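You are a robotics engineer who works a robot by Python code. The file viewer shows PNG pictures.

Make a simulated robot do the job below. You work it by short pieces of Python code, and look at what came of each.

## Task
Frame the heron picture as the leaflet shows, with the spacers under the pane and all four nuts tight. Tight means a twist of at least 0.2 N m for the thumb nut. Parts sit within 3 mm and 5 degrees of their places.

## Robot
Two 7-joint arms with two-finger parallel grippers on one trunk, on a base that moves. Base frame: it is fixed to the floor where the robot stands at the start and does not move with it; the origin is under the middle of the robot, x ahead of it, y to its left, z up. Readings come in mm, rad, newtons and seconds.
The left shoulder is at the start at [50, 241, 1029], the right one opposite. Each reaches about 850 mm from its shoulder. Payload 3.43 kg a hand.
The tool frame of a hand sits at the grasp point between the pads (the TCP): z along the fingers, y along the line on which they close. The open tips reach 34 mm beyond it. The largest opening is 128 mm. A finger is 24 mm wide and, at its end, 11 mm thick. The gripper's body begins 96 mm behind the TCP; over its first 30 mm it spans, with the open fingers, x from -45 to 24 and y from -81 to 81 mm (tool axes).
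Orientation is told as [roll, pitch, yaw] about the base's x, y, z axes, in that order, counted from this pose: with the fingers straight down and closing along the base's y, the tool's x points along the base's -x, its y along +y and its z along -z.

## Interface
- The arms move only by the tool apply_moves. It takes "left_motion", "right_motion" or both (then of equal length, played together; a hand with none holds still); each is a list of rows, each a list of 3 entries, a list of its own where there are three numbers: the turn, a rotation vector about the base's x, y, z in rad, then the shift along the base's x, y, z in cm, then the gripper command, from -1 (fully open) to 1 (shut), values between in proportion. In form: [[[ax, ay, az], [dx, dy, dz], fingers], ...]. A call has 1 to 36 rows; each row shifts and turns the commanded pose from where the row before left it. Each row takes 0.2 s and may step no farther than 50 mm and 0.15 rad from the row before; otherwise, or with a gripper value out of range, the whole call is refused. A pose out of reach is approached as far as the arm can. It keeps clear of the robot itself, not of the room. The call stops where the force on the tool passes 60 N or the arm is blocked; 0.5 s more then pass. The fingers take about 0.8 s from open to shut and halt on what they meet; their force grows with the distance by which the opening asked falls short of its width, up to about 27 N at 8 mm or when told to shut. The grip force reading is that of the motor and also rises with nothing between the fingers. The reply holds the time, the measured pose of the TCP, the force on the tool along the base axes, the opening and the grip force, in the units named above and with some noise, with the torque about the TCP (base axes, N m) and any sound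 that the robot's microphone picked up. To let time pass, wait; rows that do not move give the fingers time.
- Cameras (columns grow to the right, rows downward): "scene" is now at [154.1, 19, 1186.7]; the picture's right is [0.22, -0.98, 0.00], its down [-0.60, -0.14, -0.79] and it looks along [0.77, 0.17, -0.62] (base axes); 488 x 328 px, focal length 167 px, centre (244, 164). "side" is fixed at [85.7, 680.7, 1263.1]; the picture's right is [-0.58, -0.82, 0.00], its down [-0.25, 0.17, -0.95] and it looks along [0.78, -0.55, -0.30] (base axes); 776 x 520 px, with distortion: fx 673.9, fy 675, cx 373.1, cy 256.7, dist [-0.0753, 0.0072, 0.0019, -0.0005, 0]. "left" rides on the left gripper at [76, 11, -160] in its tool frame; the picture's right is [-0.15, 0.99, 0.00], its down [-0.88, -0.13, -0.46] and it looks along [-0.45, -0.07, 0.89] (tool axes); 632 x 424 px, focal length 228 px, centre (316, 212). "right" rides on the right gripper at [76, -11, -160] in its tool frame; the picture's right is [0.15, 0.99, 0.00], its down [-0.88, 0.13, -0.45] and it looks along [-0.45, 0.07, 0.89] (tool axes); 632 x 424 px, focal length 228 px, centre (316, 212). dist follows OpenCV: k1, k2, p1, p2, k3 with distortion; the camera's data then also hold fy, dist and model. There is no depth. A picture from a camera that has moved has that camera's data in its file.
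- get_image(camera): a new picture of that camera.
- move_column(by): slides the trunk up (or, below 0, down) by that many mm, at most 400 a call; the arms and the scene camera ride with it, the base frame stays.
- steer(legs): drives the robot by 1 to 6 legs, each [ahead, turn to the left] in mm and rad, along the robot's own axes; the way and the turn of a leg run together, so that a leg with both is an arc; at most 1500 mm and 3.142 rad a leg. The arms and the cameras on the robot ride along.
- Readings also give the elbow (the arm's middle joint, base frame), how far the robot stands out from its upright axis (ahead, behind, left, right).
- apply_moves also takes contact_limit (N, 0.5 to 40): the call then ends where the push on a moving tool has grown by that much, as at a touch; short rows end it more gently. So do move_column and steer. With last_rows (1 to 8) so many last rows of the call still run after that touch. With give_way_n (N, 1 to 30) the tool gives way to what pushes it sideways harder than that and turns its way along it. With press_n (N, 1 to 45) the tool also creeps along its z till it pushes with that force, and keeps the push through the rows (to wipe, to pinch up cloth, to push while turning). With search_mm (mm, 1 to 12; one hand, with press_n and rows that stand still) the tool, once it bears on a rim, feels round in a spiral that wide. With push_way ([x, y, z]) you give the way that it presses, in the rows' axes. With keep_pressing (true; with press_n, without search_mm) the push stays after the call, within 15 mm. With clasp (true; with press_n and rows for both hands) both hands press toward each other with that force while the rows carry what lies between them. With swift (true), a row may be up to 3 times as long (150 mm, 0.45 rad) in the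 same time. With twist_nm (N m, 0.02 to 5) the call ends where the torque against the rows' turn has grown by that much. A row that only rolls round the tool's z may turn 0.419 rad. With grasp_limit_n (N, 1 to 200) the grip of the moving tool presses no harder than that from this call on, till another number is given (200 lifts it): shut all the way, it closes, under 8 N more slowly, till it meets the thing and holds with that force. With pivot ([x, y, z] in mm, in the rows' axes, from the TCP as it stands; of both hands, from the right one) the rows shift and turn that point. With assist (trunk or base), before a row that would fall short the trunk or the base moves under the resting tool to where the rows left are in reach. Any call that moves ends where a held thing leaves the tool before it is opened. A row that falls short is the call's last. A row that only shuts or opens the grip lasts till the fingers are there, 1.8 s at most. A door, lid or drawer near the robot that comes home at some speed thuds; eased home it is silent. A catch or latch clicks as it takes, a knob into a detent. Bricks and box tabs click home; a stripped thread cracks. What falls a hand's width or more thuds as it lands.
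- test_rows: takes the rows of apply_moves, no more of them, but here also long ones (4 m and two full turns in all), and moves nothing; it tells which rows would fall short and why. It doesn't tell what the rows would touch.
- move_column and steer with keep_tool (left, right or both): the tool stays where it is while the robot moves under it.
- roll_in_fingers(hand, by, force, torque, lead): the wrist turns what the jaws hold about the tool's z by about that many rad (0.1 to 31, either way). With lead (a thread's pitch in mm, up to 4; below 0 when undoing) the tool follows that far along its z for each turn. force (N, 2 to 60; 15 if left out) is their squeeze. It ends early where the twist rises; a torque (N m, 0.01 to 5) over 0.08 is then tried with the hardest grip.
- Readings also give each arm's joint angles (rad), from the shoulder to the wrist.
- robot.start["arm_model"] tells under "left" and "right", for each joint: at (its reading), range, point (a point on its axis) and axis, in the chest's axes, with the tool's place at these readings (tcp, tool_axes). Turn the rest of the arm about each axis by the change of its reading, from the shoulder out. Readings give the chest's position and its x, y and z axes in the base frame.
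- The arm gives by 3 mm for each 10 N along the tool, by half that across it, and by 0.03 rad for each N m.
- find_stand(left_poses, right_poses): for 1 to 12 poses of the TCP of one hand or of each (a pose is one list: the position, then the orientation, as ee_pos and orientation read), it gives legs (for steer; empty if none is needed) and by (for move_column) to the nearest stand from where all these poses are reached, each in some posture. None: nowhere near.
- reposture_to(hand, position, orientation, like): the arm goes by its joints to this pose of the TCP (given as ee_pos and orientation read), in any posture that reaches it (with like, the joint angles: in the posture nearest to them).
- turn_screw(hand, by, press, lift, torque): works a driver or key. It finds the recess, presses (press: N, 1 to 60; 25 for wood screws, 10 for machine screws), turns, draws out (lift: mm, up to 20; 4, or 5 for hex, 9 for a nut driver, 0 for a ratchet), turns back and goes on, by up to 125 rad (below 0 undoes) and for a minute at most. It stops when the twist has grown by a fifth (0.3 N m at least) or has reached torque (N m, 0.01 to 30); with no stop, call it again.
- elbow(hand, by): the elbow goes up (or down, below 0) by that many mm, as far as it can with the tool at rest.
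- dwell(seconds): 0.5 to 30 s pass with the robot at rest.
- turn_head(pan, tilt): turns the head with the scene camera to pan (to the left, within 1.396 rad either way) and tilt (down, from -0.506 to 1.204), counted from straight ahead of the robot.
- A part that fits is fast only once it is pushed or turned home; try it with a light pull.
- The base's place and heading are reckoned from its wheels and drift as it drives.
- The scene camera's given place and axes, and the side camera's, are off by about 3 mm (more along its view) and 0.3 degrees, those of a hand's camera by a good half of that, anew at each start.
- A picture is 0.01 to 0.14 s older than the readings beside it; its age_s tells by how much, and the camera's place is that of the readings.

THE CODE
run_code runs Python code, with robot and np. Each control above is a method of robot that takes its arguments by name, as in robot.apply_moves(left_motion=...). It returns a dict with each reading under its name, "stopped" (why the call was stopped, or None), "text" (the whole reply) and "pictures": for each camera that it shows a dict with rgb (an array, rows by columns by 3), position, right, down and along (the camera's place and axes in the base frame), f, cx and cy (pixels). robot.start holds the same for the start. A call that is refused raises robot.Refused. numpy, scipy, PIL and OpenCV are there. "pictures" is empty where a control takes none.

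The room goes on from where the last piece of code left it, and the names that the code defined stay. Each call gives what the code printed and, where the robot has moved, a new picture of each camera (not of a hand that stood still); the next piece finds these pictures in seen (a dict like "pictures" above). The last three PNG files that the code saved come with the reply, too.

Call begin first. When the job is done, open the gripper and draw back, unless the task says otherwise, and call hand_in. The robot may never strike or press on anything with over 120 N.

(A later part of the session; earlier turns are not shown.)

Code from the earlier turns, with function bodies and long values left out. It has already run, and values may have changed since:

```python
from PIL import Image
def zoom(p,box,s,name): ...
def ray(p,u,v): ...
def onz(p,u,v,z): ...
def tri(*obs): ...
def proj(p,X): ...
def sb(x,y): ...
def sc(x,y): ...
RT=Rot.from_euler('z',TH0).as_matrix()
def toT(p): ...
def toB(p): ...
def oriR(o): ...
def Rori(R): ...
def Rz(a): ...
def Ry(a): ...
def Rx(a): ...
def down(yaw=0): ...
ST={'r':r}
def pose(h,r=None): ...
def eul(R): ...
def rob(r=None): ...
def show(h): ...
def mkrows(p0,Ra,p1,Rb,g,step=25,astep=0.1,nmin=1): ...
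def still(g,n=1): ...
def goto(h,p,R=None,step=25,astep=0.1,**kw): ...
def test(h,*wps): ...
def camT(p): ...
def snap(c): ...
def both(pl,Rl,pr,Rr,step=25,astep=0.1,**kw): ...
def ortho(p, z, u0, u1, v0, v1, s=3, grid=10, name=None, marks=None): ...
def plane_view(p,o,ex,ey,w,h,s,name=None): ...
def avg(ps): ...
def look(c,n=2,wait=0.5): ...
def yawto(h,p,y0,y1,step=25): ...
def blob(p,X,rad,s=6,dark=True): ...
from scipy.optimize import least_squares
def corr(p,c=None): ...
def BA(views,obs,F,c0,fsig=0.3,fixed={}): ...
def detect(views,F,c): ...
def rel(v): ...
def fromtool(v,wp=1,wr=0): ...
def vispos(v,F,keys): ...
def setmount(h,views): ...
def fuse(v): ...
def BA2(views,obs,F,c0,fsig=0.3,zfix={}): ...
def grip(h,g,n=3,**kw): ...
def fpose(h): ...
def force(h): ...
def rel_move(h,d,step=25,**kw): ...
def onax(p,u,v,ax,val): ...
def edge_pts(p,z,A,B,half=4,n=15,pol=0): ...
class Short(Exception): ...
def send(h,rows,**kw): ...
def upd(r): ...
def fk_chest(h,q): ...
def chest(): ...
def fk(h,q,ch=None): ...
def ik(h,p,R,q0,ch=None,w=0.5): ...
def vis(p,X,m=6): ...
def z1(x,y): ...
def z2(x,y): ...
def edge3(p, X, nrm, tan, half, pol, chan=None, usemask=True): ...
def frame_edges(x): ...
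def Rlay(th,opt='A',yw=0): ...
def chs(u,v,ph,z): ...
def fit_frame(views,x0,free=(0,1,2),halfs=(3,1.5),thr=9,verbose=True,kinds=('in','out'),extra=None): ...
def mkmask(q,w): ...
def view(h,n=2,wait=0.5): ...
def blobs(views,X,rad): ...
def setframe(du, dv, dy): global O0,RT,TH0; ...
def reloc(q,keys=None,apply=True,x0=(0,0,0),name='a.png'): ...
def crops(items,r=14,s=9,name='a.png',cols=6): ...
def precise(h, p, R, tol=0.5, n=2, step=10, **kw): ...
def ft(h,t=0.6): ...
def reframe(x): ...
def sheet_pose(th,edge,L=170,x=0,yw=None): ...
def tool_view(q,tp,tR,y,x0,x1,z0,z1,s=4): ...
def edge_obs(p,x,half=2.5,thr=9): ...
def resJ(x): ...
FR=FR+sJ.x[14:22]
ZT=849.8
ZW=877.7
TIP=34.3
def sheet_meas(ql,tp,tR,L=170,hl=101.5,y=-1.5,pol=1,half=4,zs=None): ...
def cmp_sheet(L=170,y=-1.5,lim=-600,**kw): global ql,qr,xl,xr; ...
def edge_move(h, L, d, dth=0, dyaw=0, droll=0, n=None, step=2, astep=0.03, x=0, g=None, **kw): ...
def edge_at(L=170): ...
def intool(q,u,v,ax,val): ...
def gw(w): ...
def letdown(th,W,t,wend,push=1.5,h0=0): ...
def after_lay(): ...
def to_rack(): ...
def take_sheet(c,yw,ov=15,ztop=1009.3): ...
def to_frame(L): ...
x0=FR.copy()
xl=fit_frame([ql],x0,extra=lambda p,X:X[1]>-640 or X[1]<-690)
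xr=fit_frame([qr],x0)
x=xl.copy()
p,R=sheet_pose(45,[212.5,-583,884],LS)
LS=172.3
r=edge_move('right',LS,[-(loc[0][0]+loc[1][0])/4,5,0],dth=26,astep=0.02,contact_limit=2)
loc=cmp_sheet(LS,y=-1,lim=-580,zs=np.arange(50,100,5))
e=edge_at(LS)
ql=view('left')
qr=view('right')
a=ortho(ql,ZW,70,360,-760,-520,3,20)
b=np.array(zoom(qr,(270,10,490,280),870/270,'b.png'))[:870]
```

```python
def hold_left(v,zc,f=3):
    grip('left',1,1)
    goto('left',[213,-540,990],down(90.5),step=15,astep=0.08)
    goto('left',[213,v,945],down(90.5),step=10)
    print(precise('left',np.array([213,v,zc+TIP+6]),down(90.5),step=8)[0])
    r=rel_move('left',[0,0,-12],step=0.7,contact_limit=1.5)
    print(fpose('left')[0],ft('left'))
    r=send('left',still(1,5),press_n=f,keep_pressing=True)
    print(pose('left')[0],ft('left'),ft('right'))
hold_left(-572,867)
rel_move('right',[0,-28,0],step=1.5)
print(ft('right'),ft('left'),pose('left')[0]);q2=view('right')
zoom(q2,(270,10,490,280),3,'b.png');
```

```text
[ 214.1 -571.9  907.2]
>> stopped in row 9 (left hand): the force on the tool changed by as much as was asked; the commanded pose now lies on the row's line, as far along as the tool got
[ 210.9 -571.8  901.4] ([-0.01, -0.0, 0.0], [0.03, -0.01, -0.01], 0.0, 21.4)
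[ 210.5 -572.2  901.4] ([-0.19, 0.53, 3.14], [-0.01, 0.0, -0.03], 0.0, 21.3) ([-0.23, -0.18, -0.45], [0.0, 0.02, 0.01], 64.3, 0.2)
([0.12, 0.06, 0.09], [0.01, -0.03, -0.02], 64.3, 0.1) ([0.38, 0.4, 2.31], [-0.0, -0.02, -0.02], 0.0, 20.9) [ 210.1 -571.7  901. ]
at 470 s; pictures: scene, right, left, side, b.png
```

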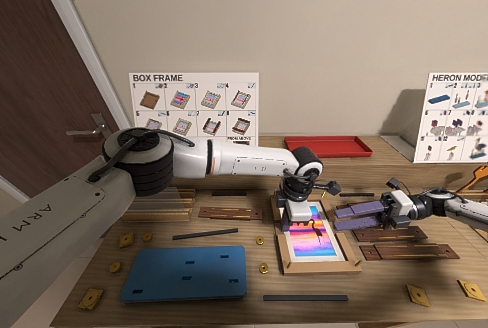

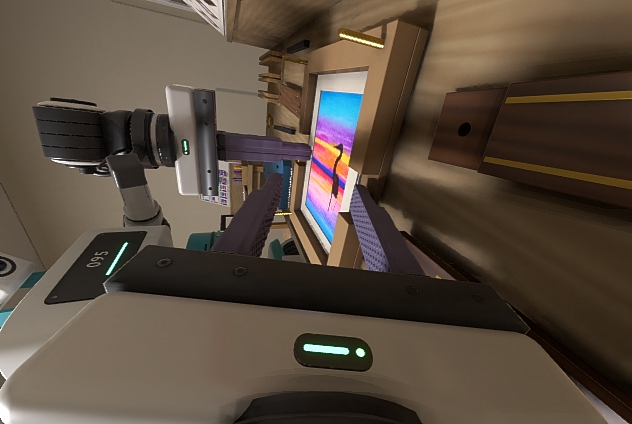

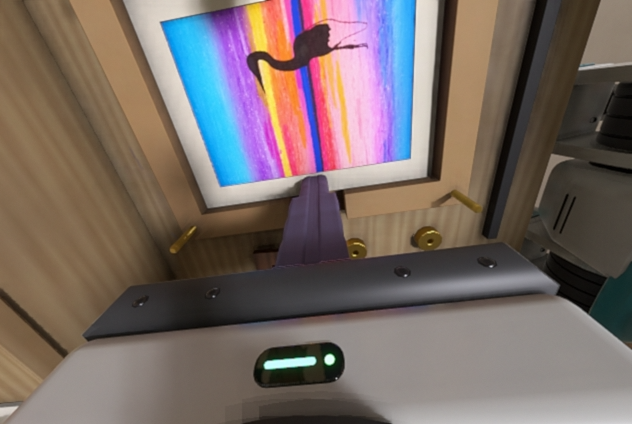

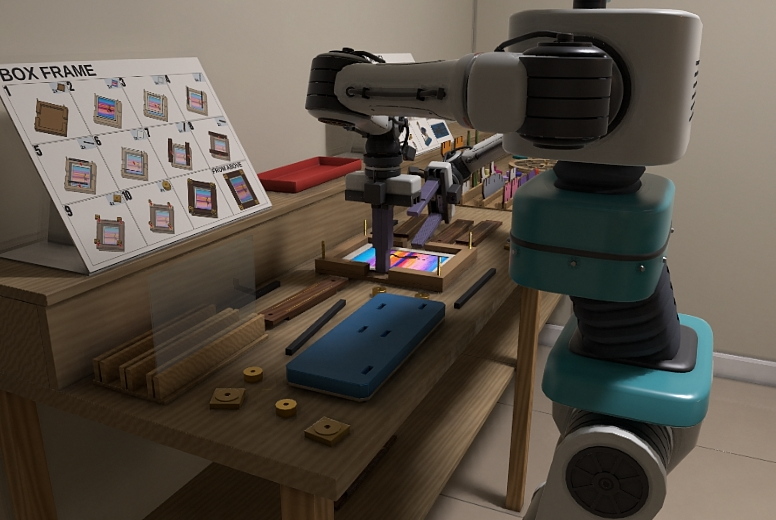

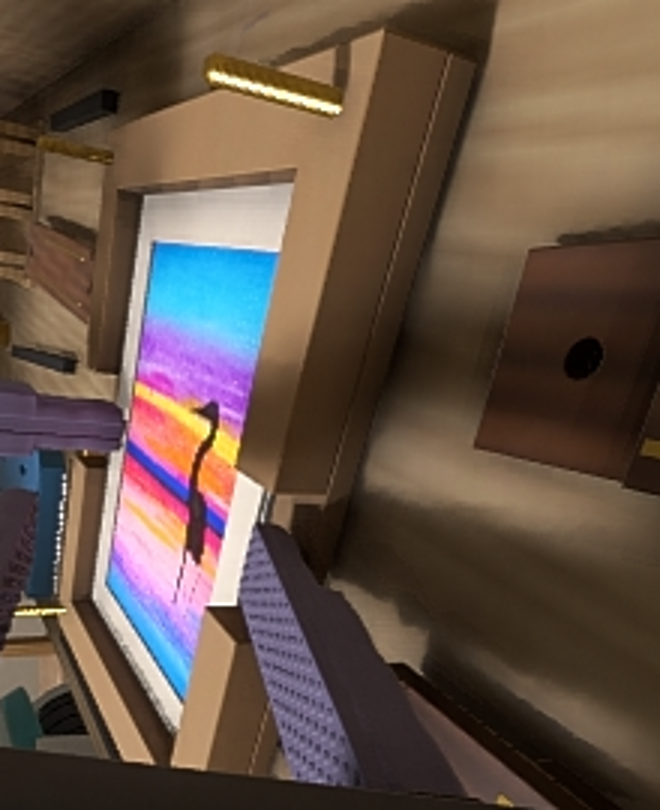

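```python
after_lay()
grip('right',0.3,1)
goto('right',[175,-645,1010],down(-180))
q=view('right');x=fit_frame([q],FR)
goto('right',[200,-660,1000],down(-90))
q2=view('right');x2=fit_frame([q2],FR)
a=ortho(q,865,70,360,-770,-520,2.6,20);b=ortho(q2,865,70,360,-770,-520,2.6,20);Image.fromarray(np.hstack([a,b])).save('a.png')
goto('right',[110,-590,990],down(-90));q3=view('right')
goto('right',[80,-590,990],down(0));q4=view('right')
a=ortho(q3,859.8,10,110,-720,-460,5,20);b=ortho(q4,859.8,10,110,-720,-460,5,20);Image.fromarray(np.vstack([a,b])).save('b.png')
```

```text
frame [211.67, -645.82, 0.51] n 47 med 0.2 sd [0.11, 0.11, 0.08]
frame [212.11, -644.58, 0.47] n 33 med 0.09 sd [0.06, 0.3, 0.07]
at 496 s; pictures: scene, right, left, side, a.png, b.png
```

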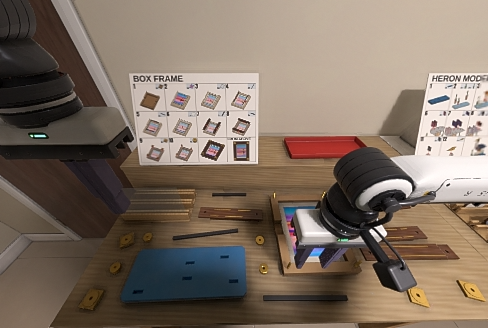

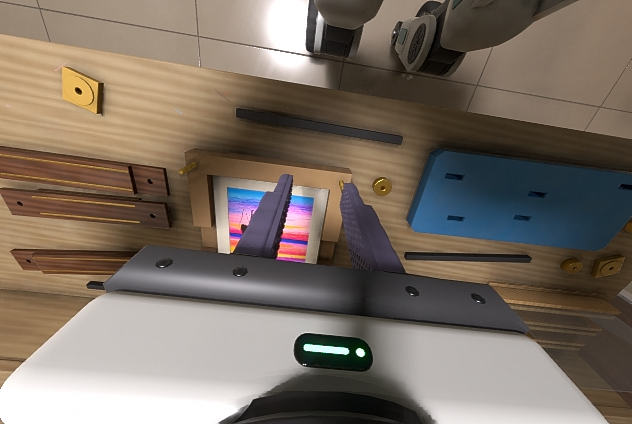

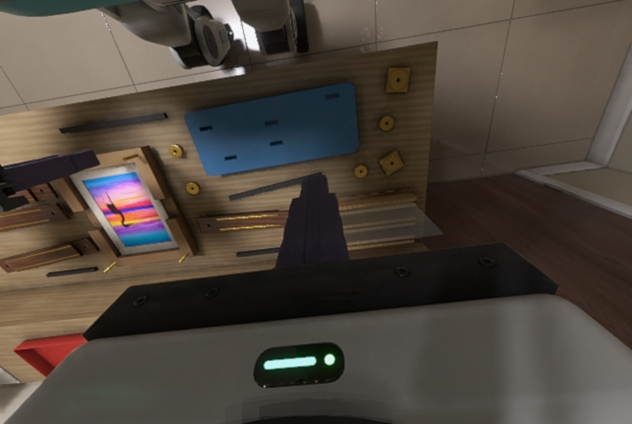

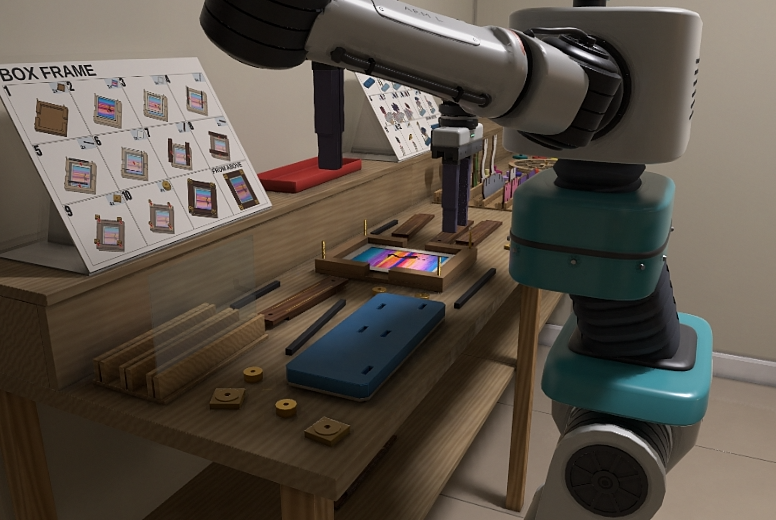

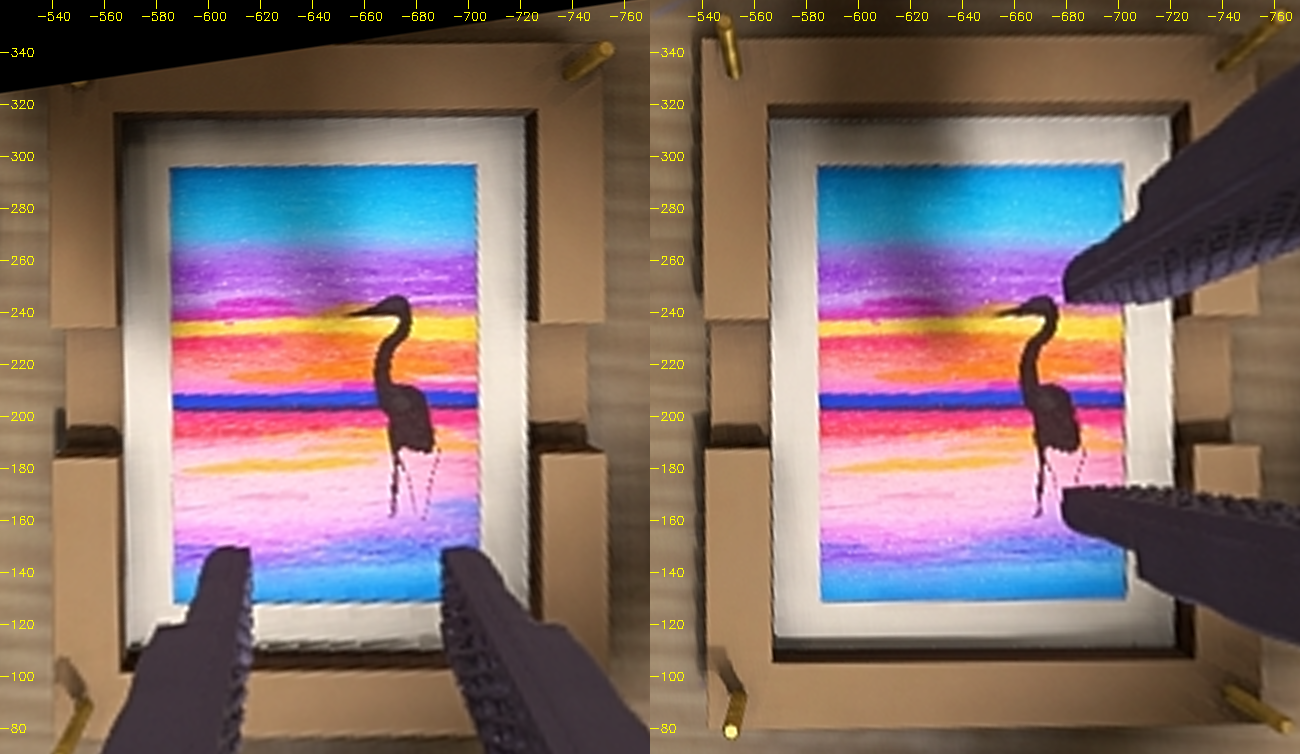

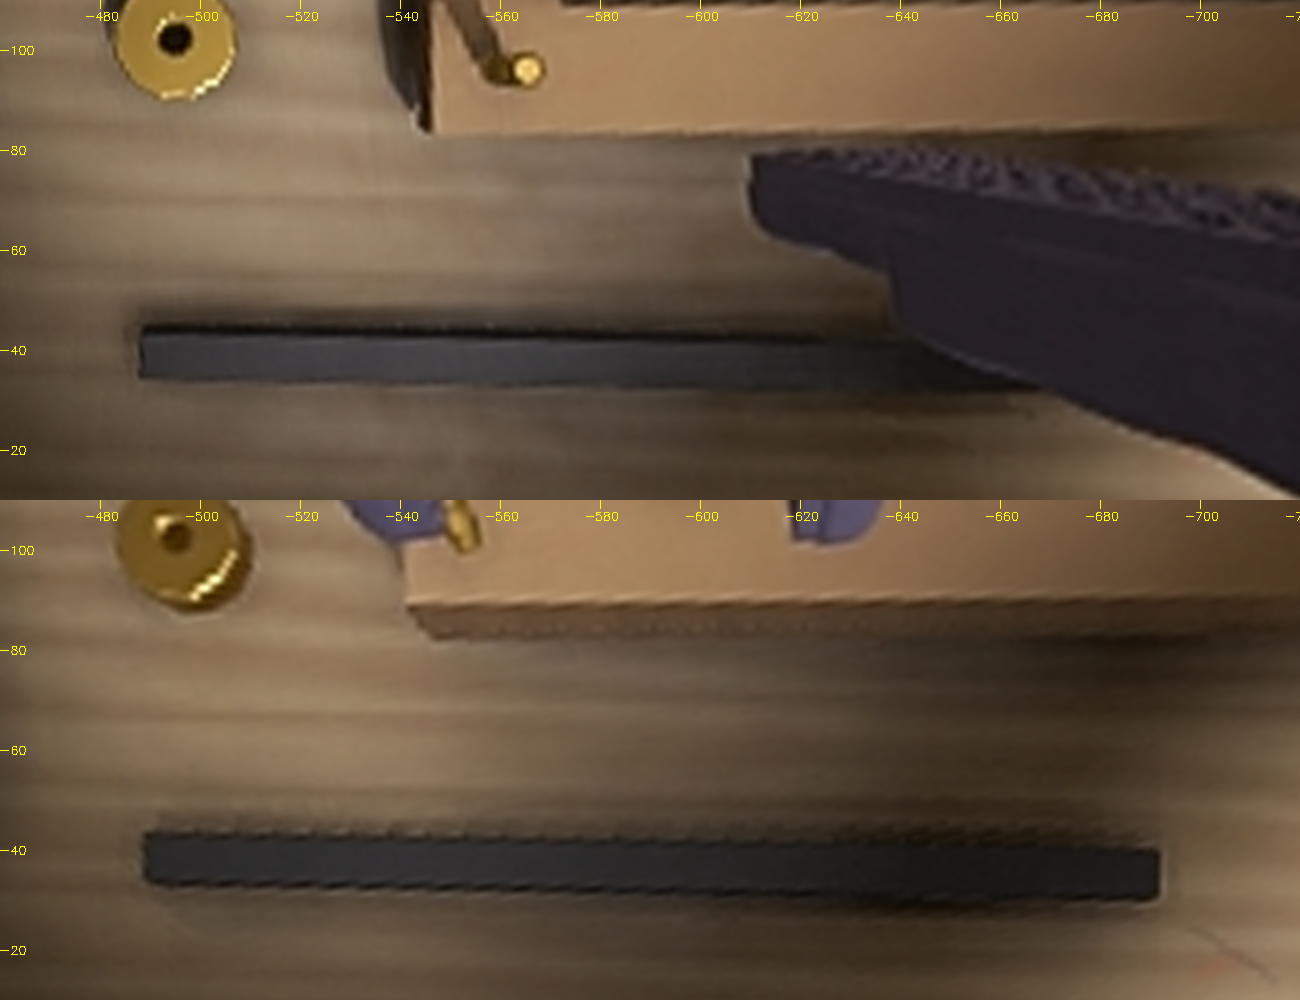

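```python
def fit_box(views,x0,z0,free=(0,1,2),pol=-1,halfs=(4,2),thr=4,ztop=None,toponly=False,verbose=True,frac=(0.9,0.5),chan=None):
    # x = u,v,yaw (of the long axis, deg from +u),L,W,H ; pol=-1: darker than the background
    x=np.array(x0,float);free=list(free)
    def edges(x,p):
        u,v,yw,L,W,H=x;Rm=Rz(yw);ea,eb=Rm[:,0],Rm[:,1];c=np.array([u,v,z0+H]);E=[]
        for n,t,d,ln,k,f in((eb,ea,W/2,L,11,frac[0]),(-eb,ea,W/2,L,11,frac[0]),(ea,eb,L/2,W,4,frac[1]),(-ea,eb,L/2,W,4,frac[1])):
            for s in np.linspace(-f/2,f/2,k): E.append([c+n*d+t*s*ln,n,t])
        return E
    for half in halfs:
        obs=[]
        for p in views:
            for j,(X,n,t) in enumerate(edges(x,p)):
                low=((p['position']-X)@n>0) and not toponly
                Y=X-[0,0,x[5]*low];e=edge3(p,Y,n,t,half,-pol if pol else 0,chan)
                if e and e[1]>thr: obs.append((j,low,ray(p,*e[0])))
        xs=x[free].copy()
        def res(y):
            xx=x.copy();xx[free]=xs+y;E=edges(xx,None);r=[]
            for j,low,(o,d) in obs:
                X,n,t=E[j];z=X[2]-xx[5]*low;r.append((o+d*(z-o[2])/d[2]-X)@n)
            return np.r_[r,y*0.05]
        s=least_squares(res,np.zeros(len(free)),loss='soft_l1',f_scale=0.3,bounds=(-half*1.5,half*1.5));x[free]=xs+s.x
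    if verbose:
        cov=np.linalg.pinv(s.jac.T@s.jac)*0.3**2
        print('box',np.round(x,2).tolist(),'n',len(obs),'med',round(float(np.median(np.abs(s.fun))),2),'sd',np.round(np.sqrt(np.diag(cov)),2).tolist())
    return x
sp=fit_box([q3,q4],[37,-590,89,203,9,10],ZT,free=range(6))
fit_box([q4],sp,ZT);fit_box([q3],sp,ZT)
grip('right',gw(28),1)
goto('right',[sp[0],sp[1],935],down(sp[2]-180))
q=view('right');s2=fit_box([q],sp,ZT);show('right')
ortho(q,859.8,0,90,-720,-460,5,20,'a.png');
```

```text
box [37.06, -590.15, 89.12, 204.31, 10.15, 9.34] n 47 med 0.13 sd [0.07, 0.11, 0.07, 0.41, 0.16, 0.62]
box [37.2, -590.25, 89.12, 204.31, 10.15, 9.34] n 27 med 0.12 sd [0.08, 0.13, 0.08]
box [36.86, -589.84, 89.03, 204.31, 10.15, 9.34] n 19 med 0.08 sd [0.12, 0.16, 0.12]
box [38.85, -590.47, 90.31, 204.31, 10.15, 9.34] n 24 med 0.18 sd [0.14, 0.12, 0.12]
right p [  38.7 -590.6  935.4] e [ -0.1   0.  -90.6] F [-0.7 -0.2 -0.9] T [0.0, 0.0, -0.04] open 28.4 gf 0.0 q [1.443, 0.799, -1.66, 2.513, -1.768, 1.538, 0.147] elb [  61.8 -891.  1181.6]
at 500 s; pictures: scene, right, side, a.png
```

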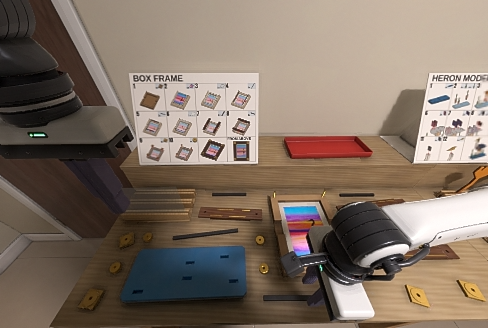

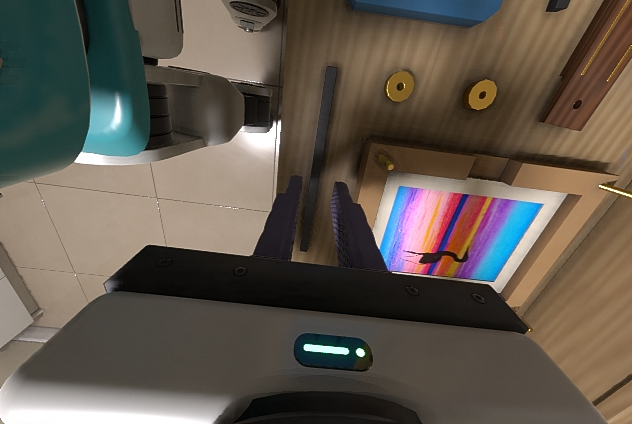

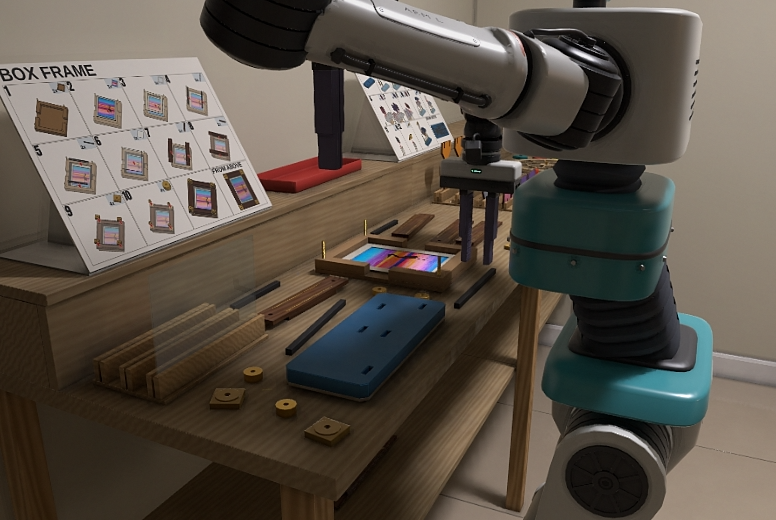

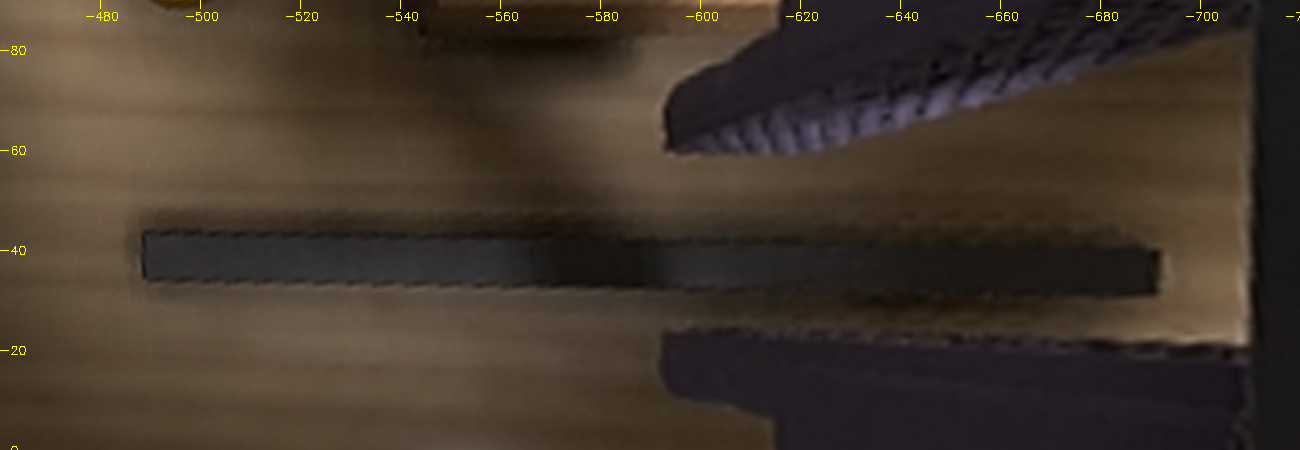

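```python
def pick_bar(h,c,yaw,ztip=1.7,R=None,f=None,hover=20):
    R=down(yaw) if R is None else R
    tgt=np.array([c[0],c[1],ZT+TIP+ztip])
    p,_=precise(h,tgt+[0,0,hover],R)
    r=rel_move(h,tgt-p,step=3,contact_limit=2.5)
    print('at',fpose(h)[0]-tgt,ft(h))
    if r['stopped']: raise Short()
    grip(h,1,2,**({'grasp_limit_n':f} if f else {}))
    g=fpose(h);print('gripped',g[0]-tgt,ft(h));return g[0],g[1]
g=pick_bar('right',sp,sp[2]-180)
rel_move('right',[10,0,30],step=6)
rel_move('right',[30,0,50],step=15)
def fr(a,b,z=0,F=None):
    F=FR if F is None else F
    return Rz(F[2])@np.array([a,b,0.])+np.array([F[0],F[1],z])
goto('right',fr(0,-70,965),down(FR[2]),step=15,astep=0.08)
precise('right',fr(0,-70,922),down(FR[2]))
q=view('right');xf=fit_frame([q],FR);print(q['tp'],eul(q['tR']),ft('right'))
a=ortho(q,ZW,70,300,-770,-600,4,20,'a.png')
```

```text
at [0.4 0.7 0.9] ([-0.1, 0.1, 0.07], [-0.0, 0.01, -0.01], 28.4, 0.1)
gripped [ 1.3 -0.2  0.4] ([-0.29, 0.08, 0.39], [0.0, 0.02, 0.0], 8.8, 27.1)
frame [211.91, -644.96, 0.47] n 28 med 0.02 sd [0.08, 0.09, 0.07]
[ 212.8 -715.4  922.4] [0.2 0.2 0.1] ([0.13, -0.22, 0.2], [0.01, -0.0, -0.02], 8.8, 27.6)
at 520 s; pictures: scene, right, side, a.png
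```

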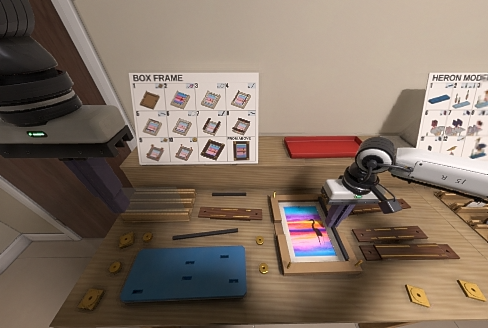

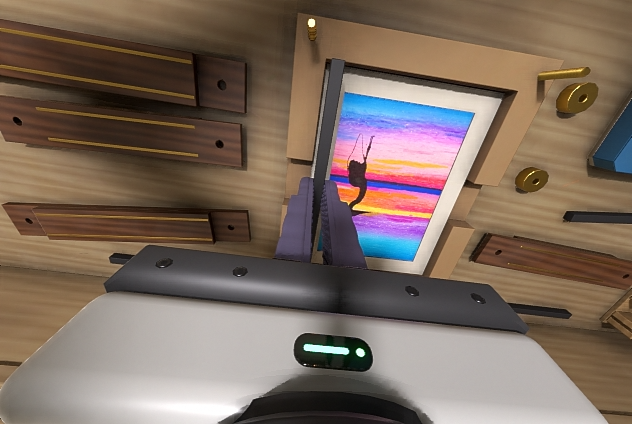

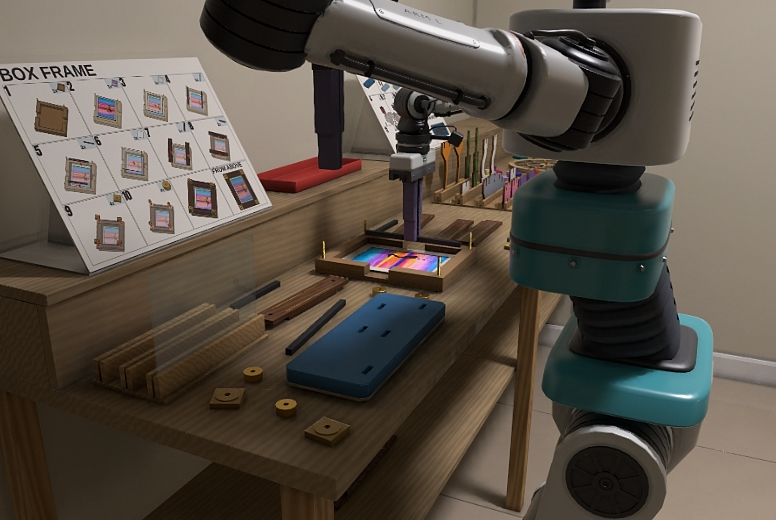

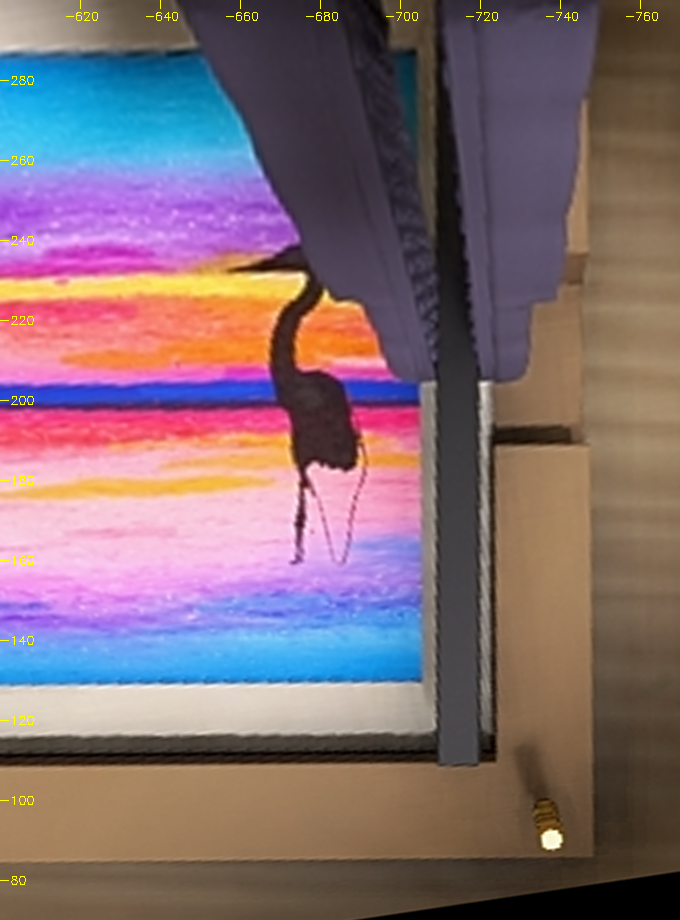

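```python
def held_bar(q,zt,L,xf,W=10,pol=1):
    # the visible (+x) half of a held bar, in frame coordinates
    ex=q['tR'][:,0].copy();ex[2]=0;ex/=np.linalg.norm(ex);ey=np.cross([0,0,-1.],ex);c=np.array([*q['tp'][:2],zt])
    Fm=lambda X:Rz(-xf[2])@(X-np.array([xf[0],xf[1],0]))
    e=[edge3(q,c+ex*L/2+ey*y,ex,ey,3.5,0) for y in(-2,0,2)];end=np.mean([onz(q,*a[0],zt) for a in e if a],0)
    sides=[]
    for x in (L/2-8,L/2-16,30,22):
        ee=[edge3(q,c+ex*x+ey*s*W/2,ey*s,ex,2.5,pol) for s in(1,-1)]
        sides.append([np.round(Fm(onz(q,*a[0],zt))[:2],1).tolist() if a else None for a in ee])
    print('end',Fm(end),'x in tool',round((end-c)@ex,2),'sides',sides);return Fm(end)
zt=q['tp'][2]-(g[0][2]-ZT-10)
e=held_bar(q,zt,203.5,xf)
da=-(e[0]+101.75)
rel_move('right',[da,-0.7,-8],step=4)
r=rel_move('right',[0,0,-16],step=1,contact_limit=1.5)
p,R,q=fpose('right');print(p,eul(R),ft('right'),'bar bottom',p[2]-(g[0][2]-ZT))
q=view('right');xf=fit_frame([q],FR);e=held_bar(q,q['tp'][2]-(g[0][2]-ZT-10),203.5,xf)
a=ortho(q,ZW,70,300,-770,-600,4,20,'a.png')
```

```text
end [-101.7  -69.8  896. ] x in tool 101.95 sides [[[-93.4, -64.9], [-93.5, -75.5]], [[-85.4, -65.0], [-85.5, -75.3]], [[-29.7, -65.4], [-29.8, -75.6]], [[-21.7, -65.5], [-21.8, -75.6]]]
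>> stopped in row 4 (right hand): the force on the tool changed by as much as was asked; the commanded pose now lies on the row's line, as far along as the tool got
[ 212.8 -716.8  913.6] [0.2 0.6 0.2] ([0.15, 0.12, -0.03], [-0.01, 0.03, 0.01], 8.8, 27.3) bar bottom 877.1351422097088
frame [211.83, -645.24, 0.53] n 28 med 0.03 sd [0.09, 0.09, 0.07]
end [-102.2  -70.8  887.2] x in tool 102.52 sides [[[-93.4, -65.8], [-93.4, -78.1]], [[-85.4, -65.9], None], [[-29.6, -66.4], [-29.7, -78.3]], [[-21.6, -66.4], [-21.7, -76.6]]]
at 524 s; pictures: scene, right, side, a.png
```

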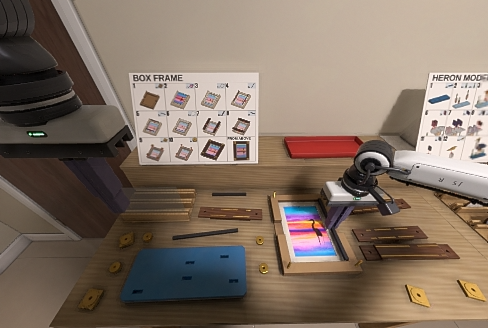

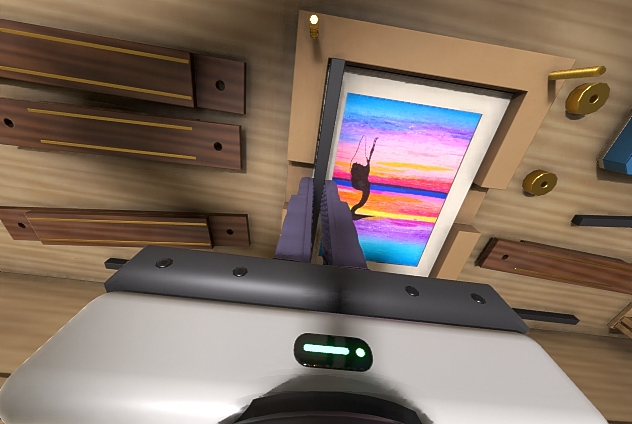

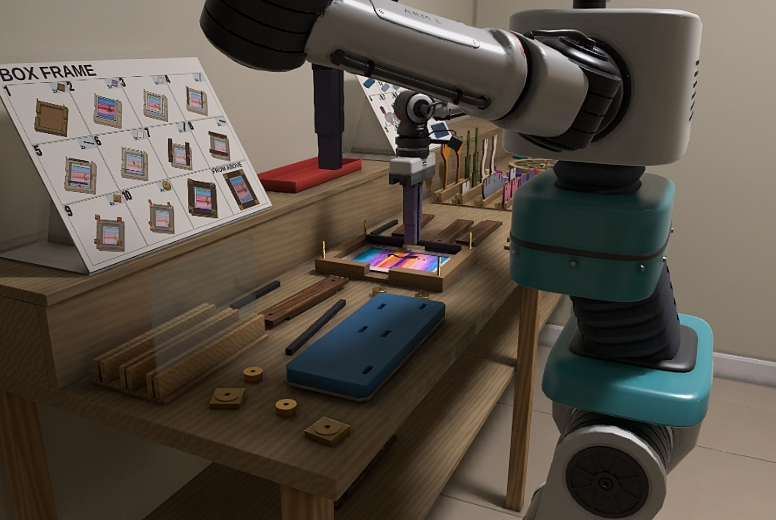

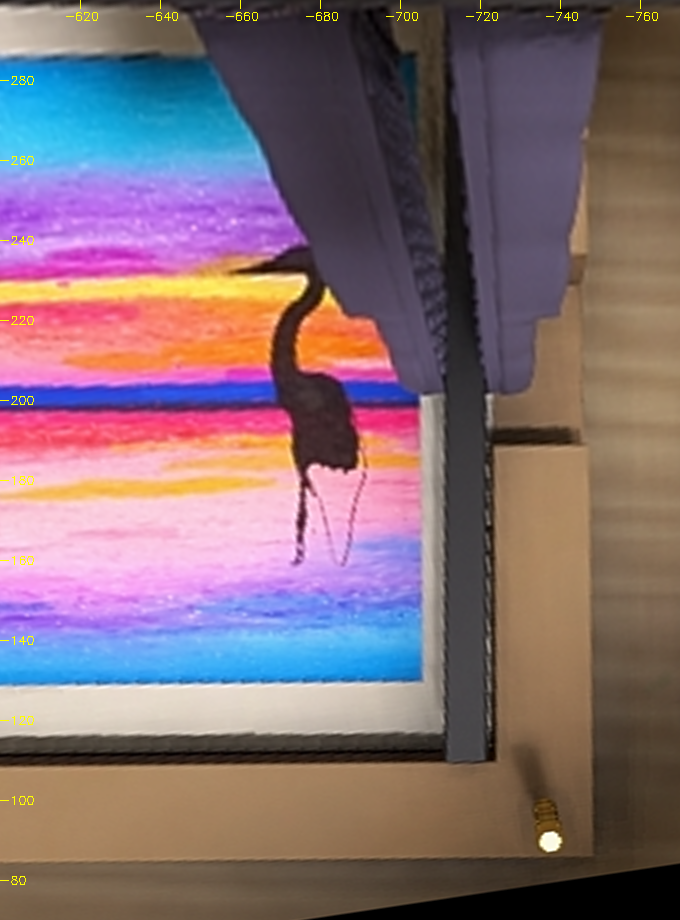

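```python
def ftm(h,n=4):
    Fs=[];Ts=[]
    for i in range(n):
        upd(robot.dwell(seconds=0.5));Fs.append(force(h));Ts.append(RT.T@np.array(ST['r'][h+'_wrist_torque']))
    return np.mean(Fs,0),np.mean(Ts,0)
with np.printoptions(precision=3):
    print(ftm('right'))
    rel_move('right',[0,0,-1.2],step=0.6)
    print(ftm('right'),fpose('right')[0])
```

```text
(array([-0.062, -0.182,  0.125]), array([0.009, 0.006, 0.01 ]))
(array([ 0.162, -0.068, -0.03 ]), array([ 0.005,  0.003, -0.013])) [ 212.74  -716.497  913.131]
at 529 s; pictures: scene, side
```

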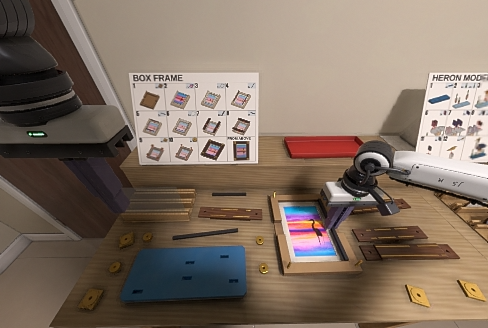

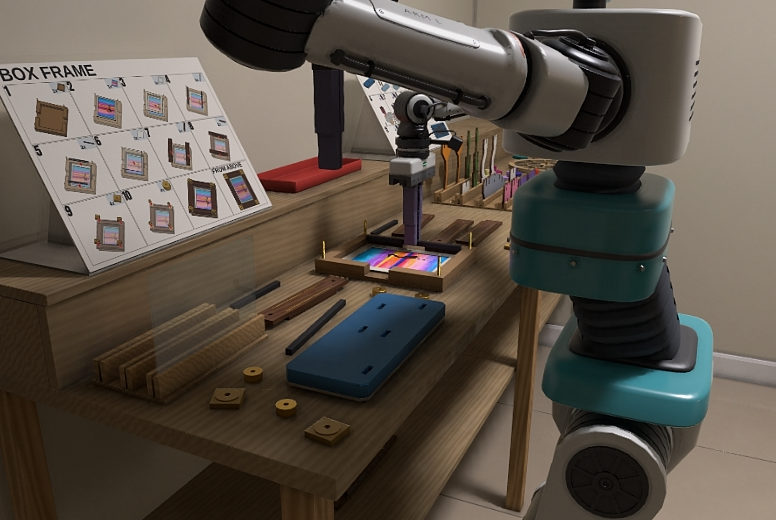

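```python
with np.printoptions(precision=2):
  for i in range(3):
    r=rel_move('right',[0,0,-2],step=0.7,contact_limit=2)
    q=view('right');F,T=ftm('right',2);print(q['tp'],F,T,'bottom',q['tp'][2]-(g[0][2]-ZT))
    if r['stopped'] or F[2]>0.6: break
xf=fit_frame([q],FR);e=held_bar(q,q['tp'][2]-(g[0][2]-ZT-10),203.5,xf)
```

```text
[ 212.36 -716.01  910.4 ] [ 0.88  0.31 -0.15] [ 0.01 -0.02 -0.03] bottom 873.9775791309683
[ 212.03 -717.31  908.54] [ 0.15  0.16 -0.07] [ 0.01 -0.02  0.01] bottom 872.120305991416
[ 211.83 -717.94  907.32] [-0.42 -0.11  0.09] [0.03 0.01 0.01] bottom 870.8925003845357
frame [211.47, -644.87, 0.46] n 27 med 0.01 sd [0.09, 0.1, 0.08]
end [-102.9  -72.5  880.9] x in tool 102.62 sides [[[-94.0, -67.4], [-94.0, -79.0]], [[-86.0, -67.5], [-86.0, -79.0]], [[-30.2, -68.0], [-30.3, -78.9]], [[-22.2, -68.0], None]]
at 536 s; pictures: scene, right, side
```

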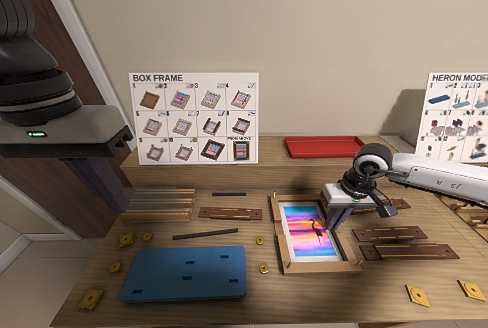

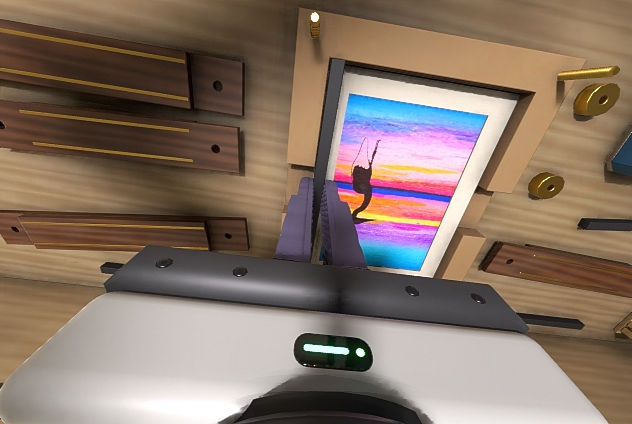

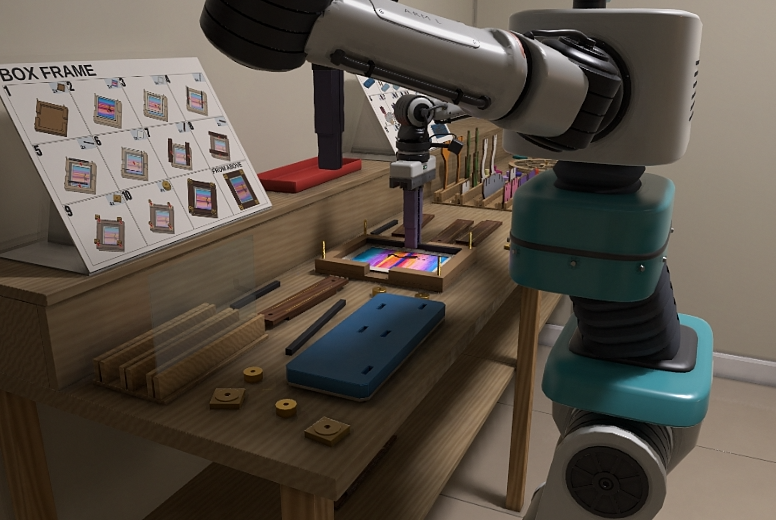

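```python
r=rel_move('right',[0.7,0.3,-9],step=0.7,contact_limit=2)
q=view('right');print(q['tp'],ft('right'),'bottom',q['tp'][2]-(g[0][2]-ZT))
if q['tp'][2]-(g[0][2]-ZT)<867:
    grip('right',gw(20),3)
    rel_move('right',[0,0,25],step=5)
    goto('right',[215,-690,985],down(0),step=15)
    q=view('right');xf=fit_frame([q],FR)
    ortho(q,875,70,360,-770,-520,3,20,'a.png')
```

```text
>> stopped in row 7 (right hand): the force on the tool changed by as much as was asked; the commanded pose now lies on the row's line, as far along as the tool got
[ 212.9 -717.6  904. ] ([-0.7, -0.13, 0.5], [0.03, -0.03, 0.0], 8.8, 26.8) bottom 867.5508472294586
at 539 s; pictures: scene, right, side
```

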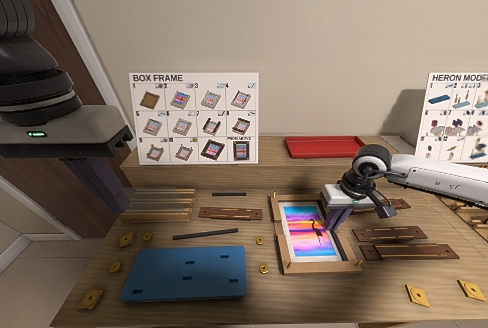

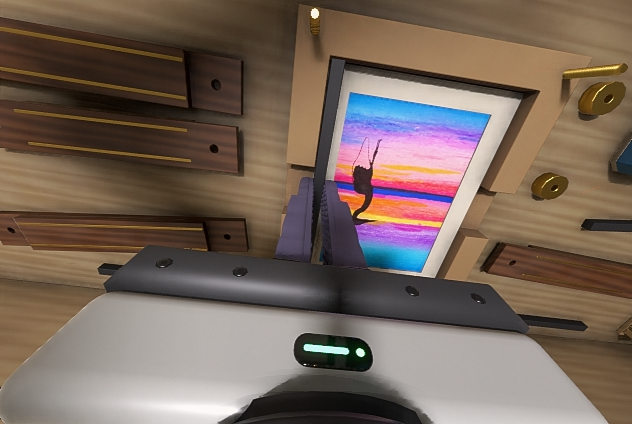

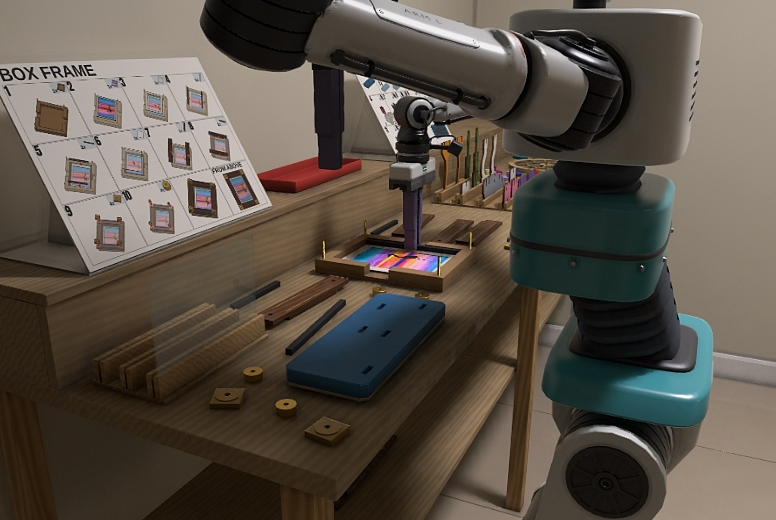

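```python
r=rel_move('right',[-0.4,0,-4],step=0.5,contact_limit=3)
q=view('right');print(q['tp'],eul(q['tR']),ftm('right',2),'bottom',q['tp'][2]-(g[0][2]-ZT))
if q['tp'][2]-(g[0][2]-ZT)<867:
    grip('right',gw(20),3)
    rel_move('right',[0,0,25],step=5)
    goto('right',[215,-690,985],down(0),step=15)
    q=view('right');xf=fit_frame([q],FR)
    ortho(q,875,70,360,-770,-520,3,20,'a.png')
```

```text
>> stopped in row 6 (right hand): the force on the tool changed by as much as was asked; the commanded pose now lies on the row's line, as far along as the tool got
[ 212.1 -715.7  903.3] [0.3 0.3 0.1] (array([ 0. , -0.1, -0.1]), array([ 0., -0.,  0.])) bottom 866.911023044045
frame [211.99, -644.77, 0.54] n 21 med 0.01 sd [0.14, 0.08, 0.06]
at 547 s; pictures: scene, right, side, a.png
```

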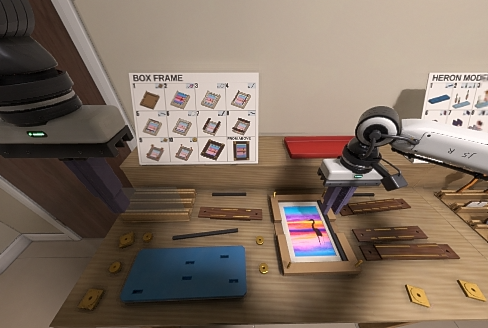

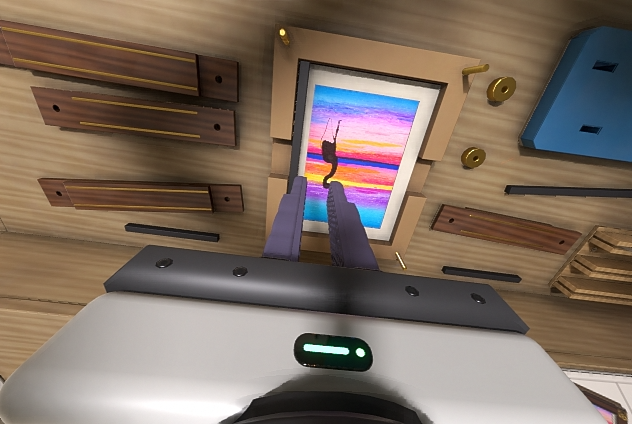

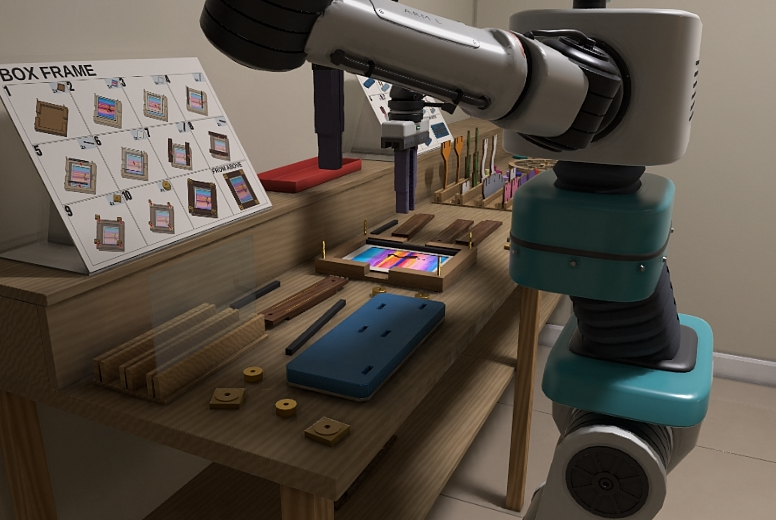

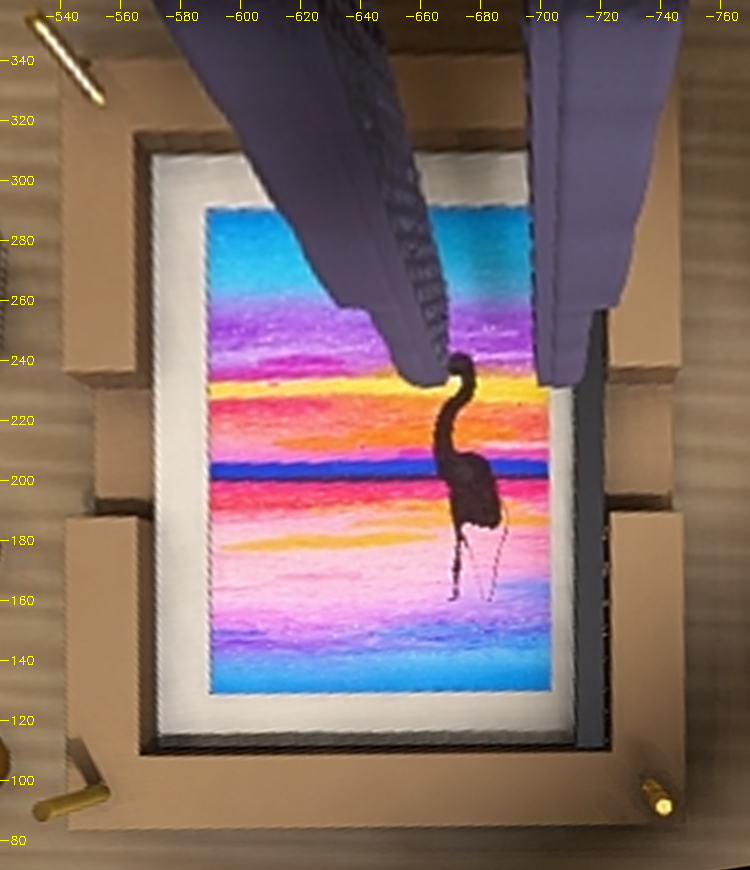

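```python
goto('left',[60,-120,1150],down(0))
grip('right',gw(28),1)
goto('right',[190,-500,1010],down(-45),step=20)
goto('right',[200,-365,985],down(-84),step=20);q3=view('right')
sp=fit_box([q3],[203,-326,96.3,204.3,10,10],ZT,halfs=(5,3,1.5))
goto('right',[sp[0],sp[1],935],down(sp[2]-180));q4=view('right');show('right')
s2=fit_box([q4],sp,ZT,halfs=(2,))
a=ortho(q3,859.8,160,250,-450,-200,5,20,marks=[sp]);b=ortho(q4,859.8,160,250,-450,-200,5,20,marks=[s2]);Image.fromarray(np.vstack([a,b])).save('a.png')
```

```text
box [205.83, -320.88, 94.88, 204.3, 10.0, 10.0] n 21 med 0.3 sd [0.18, 0.15, 0.16]
right p [ 206.  -320.1  936.4] e [  0.1  -0.3 -84.9] F [-0.3  1.4 -0.4] T [0.01, 0.03, -0.01] open 28.2 gf 0.0 q [1.527, -0.168, -1.66, 1.255, -1.59, 1.485, -0.248] elb [ 137.7 -611.8 1199.9]
box [206.1, -321.13, 94.83, 204.3, 10.0, 10.0] n 23 med 0.44 sd [0.17, 0.14, 0.15]
at 555 s; pictures: scene, right, left, side, a.png
```

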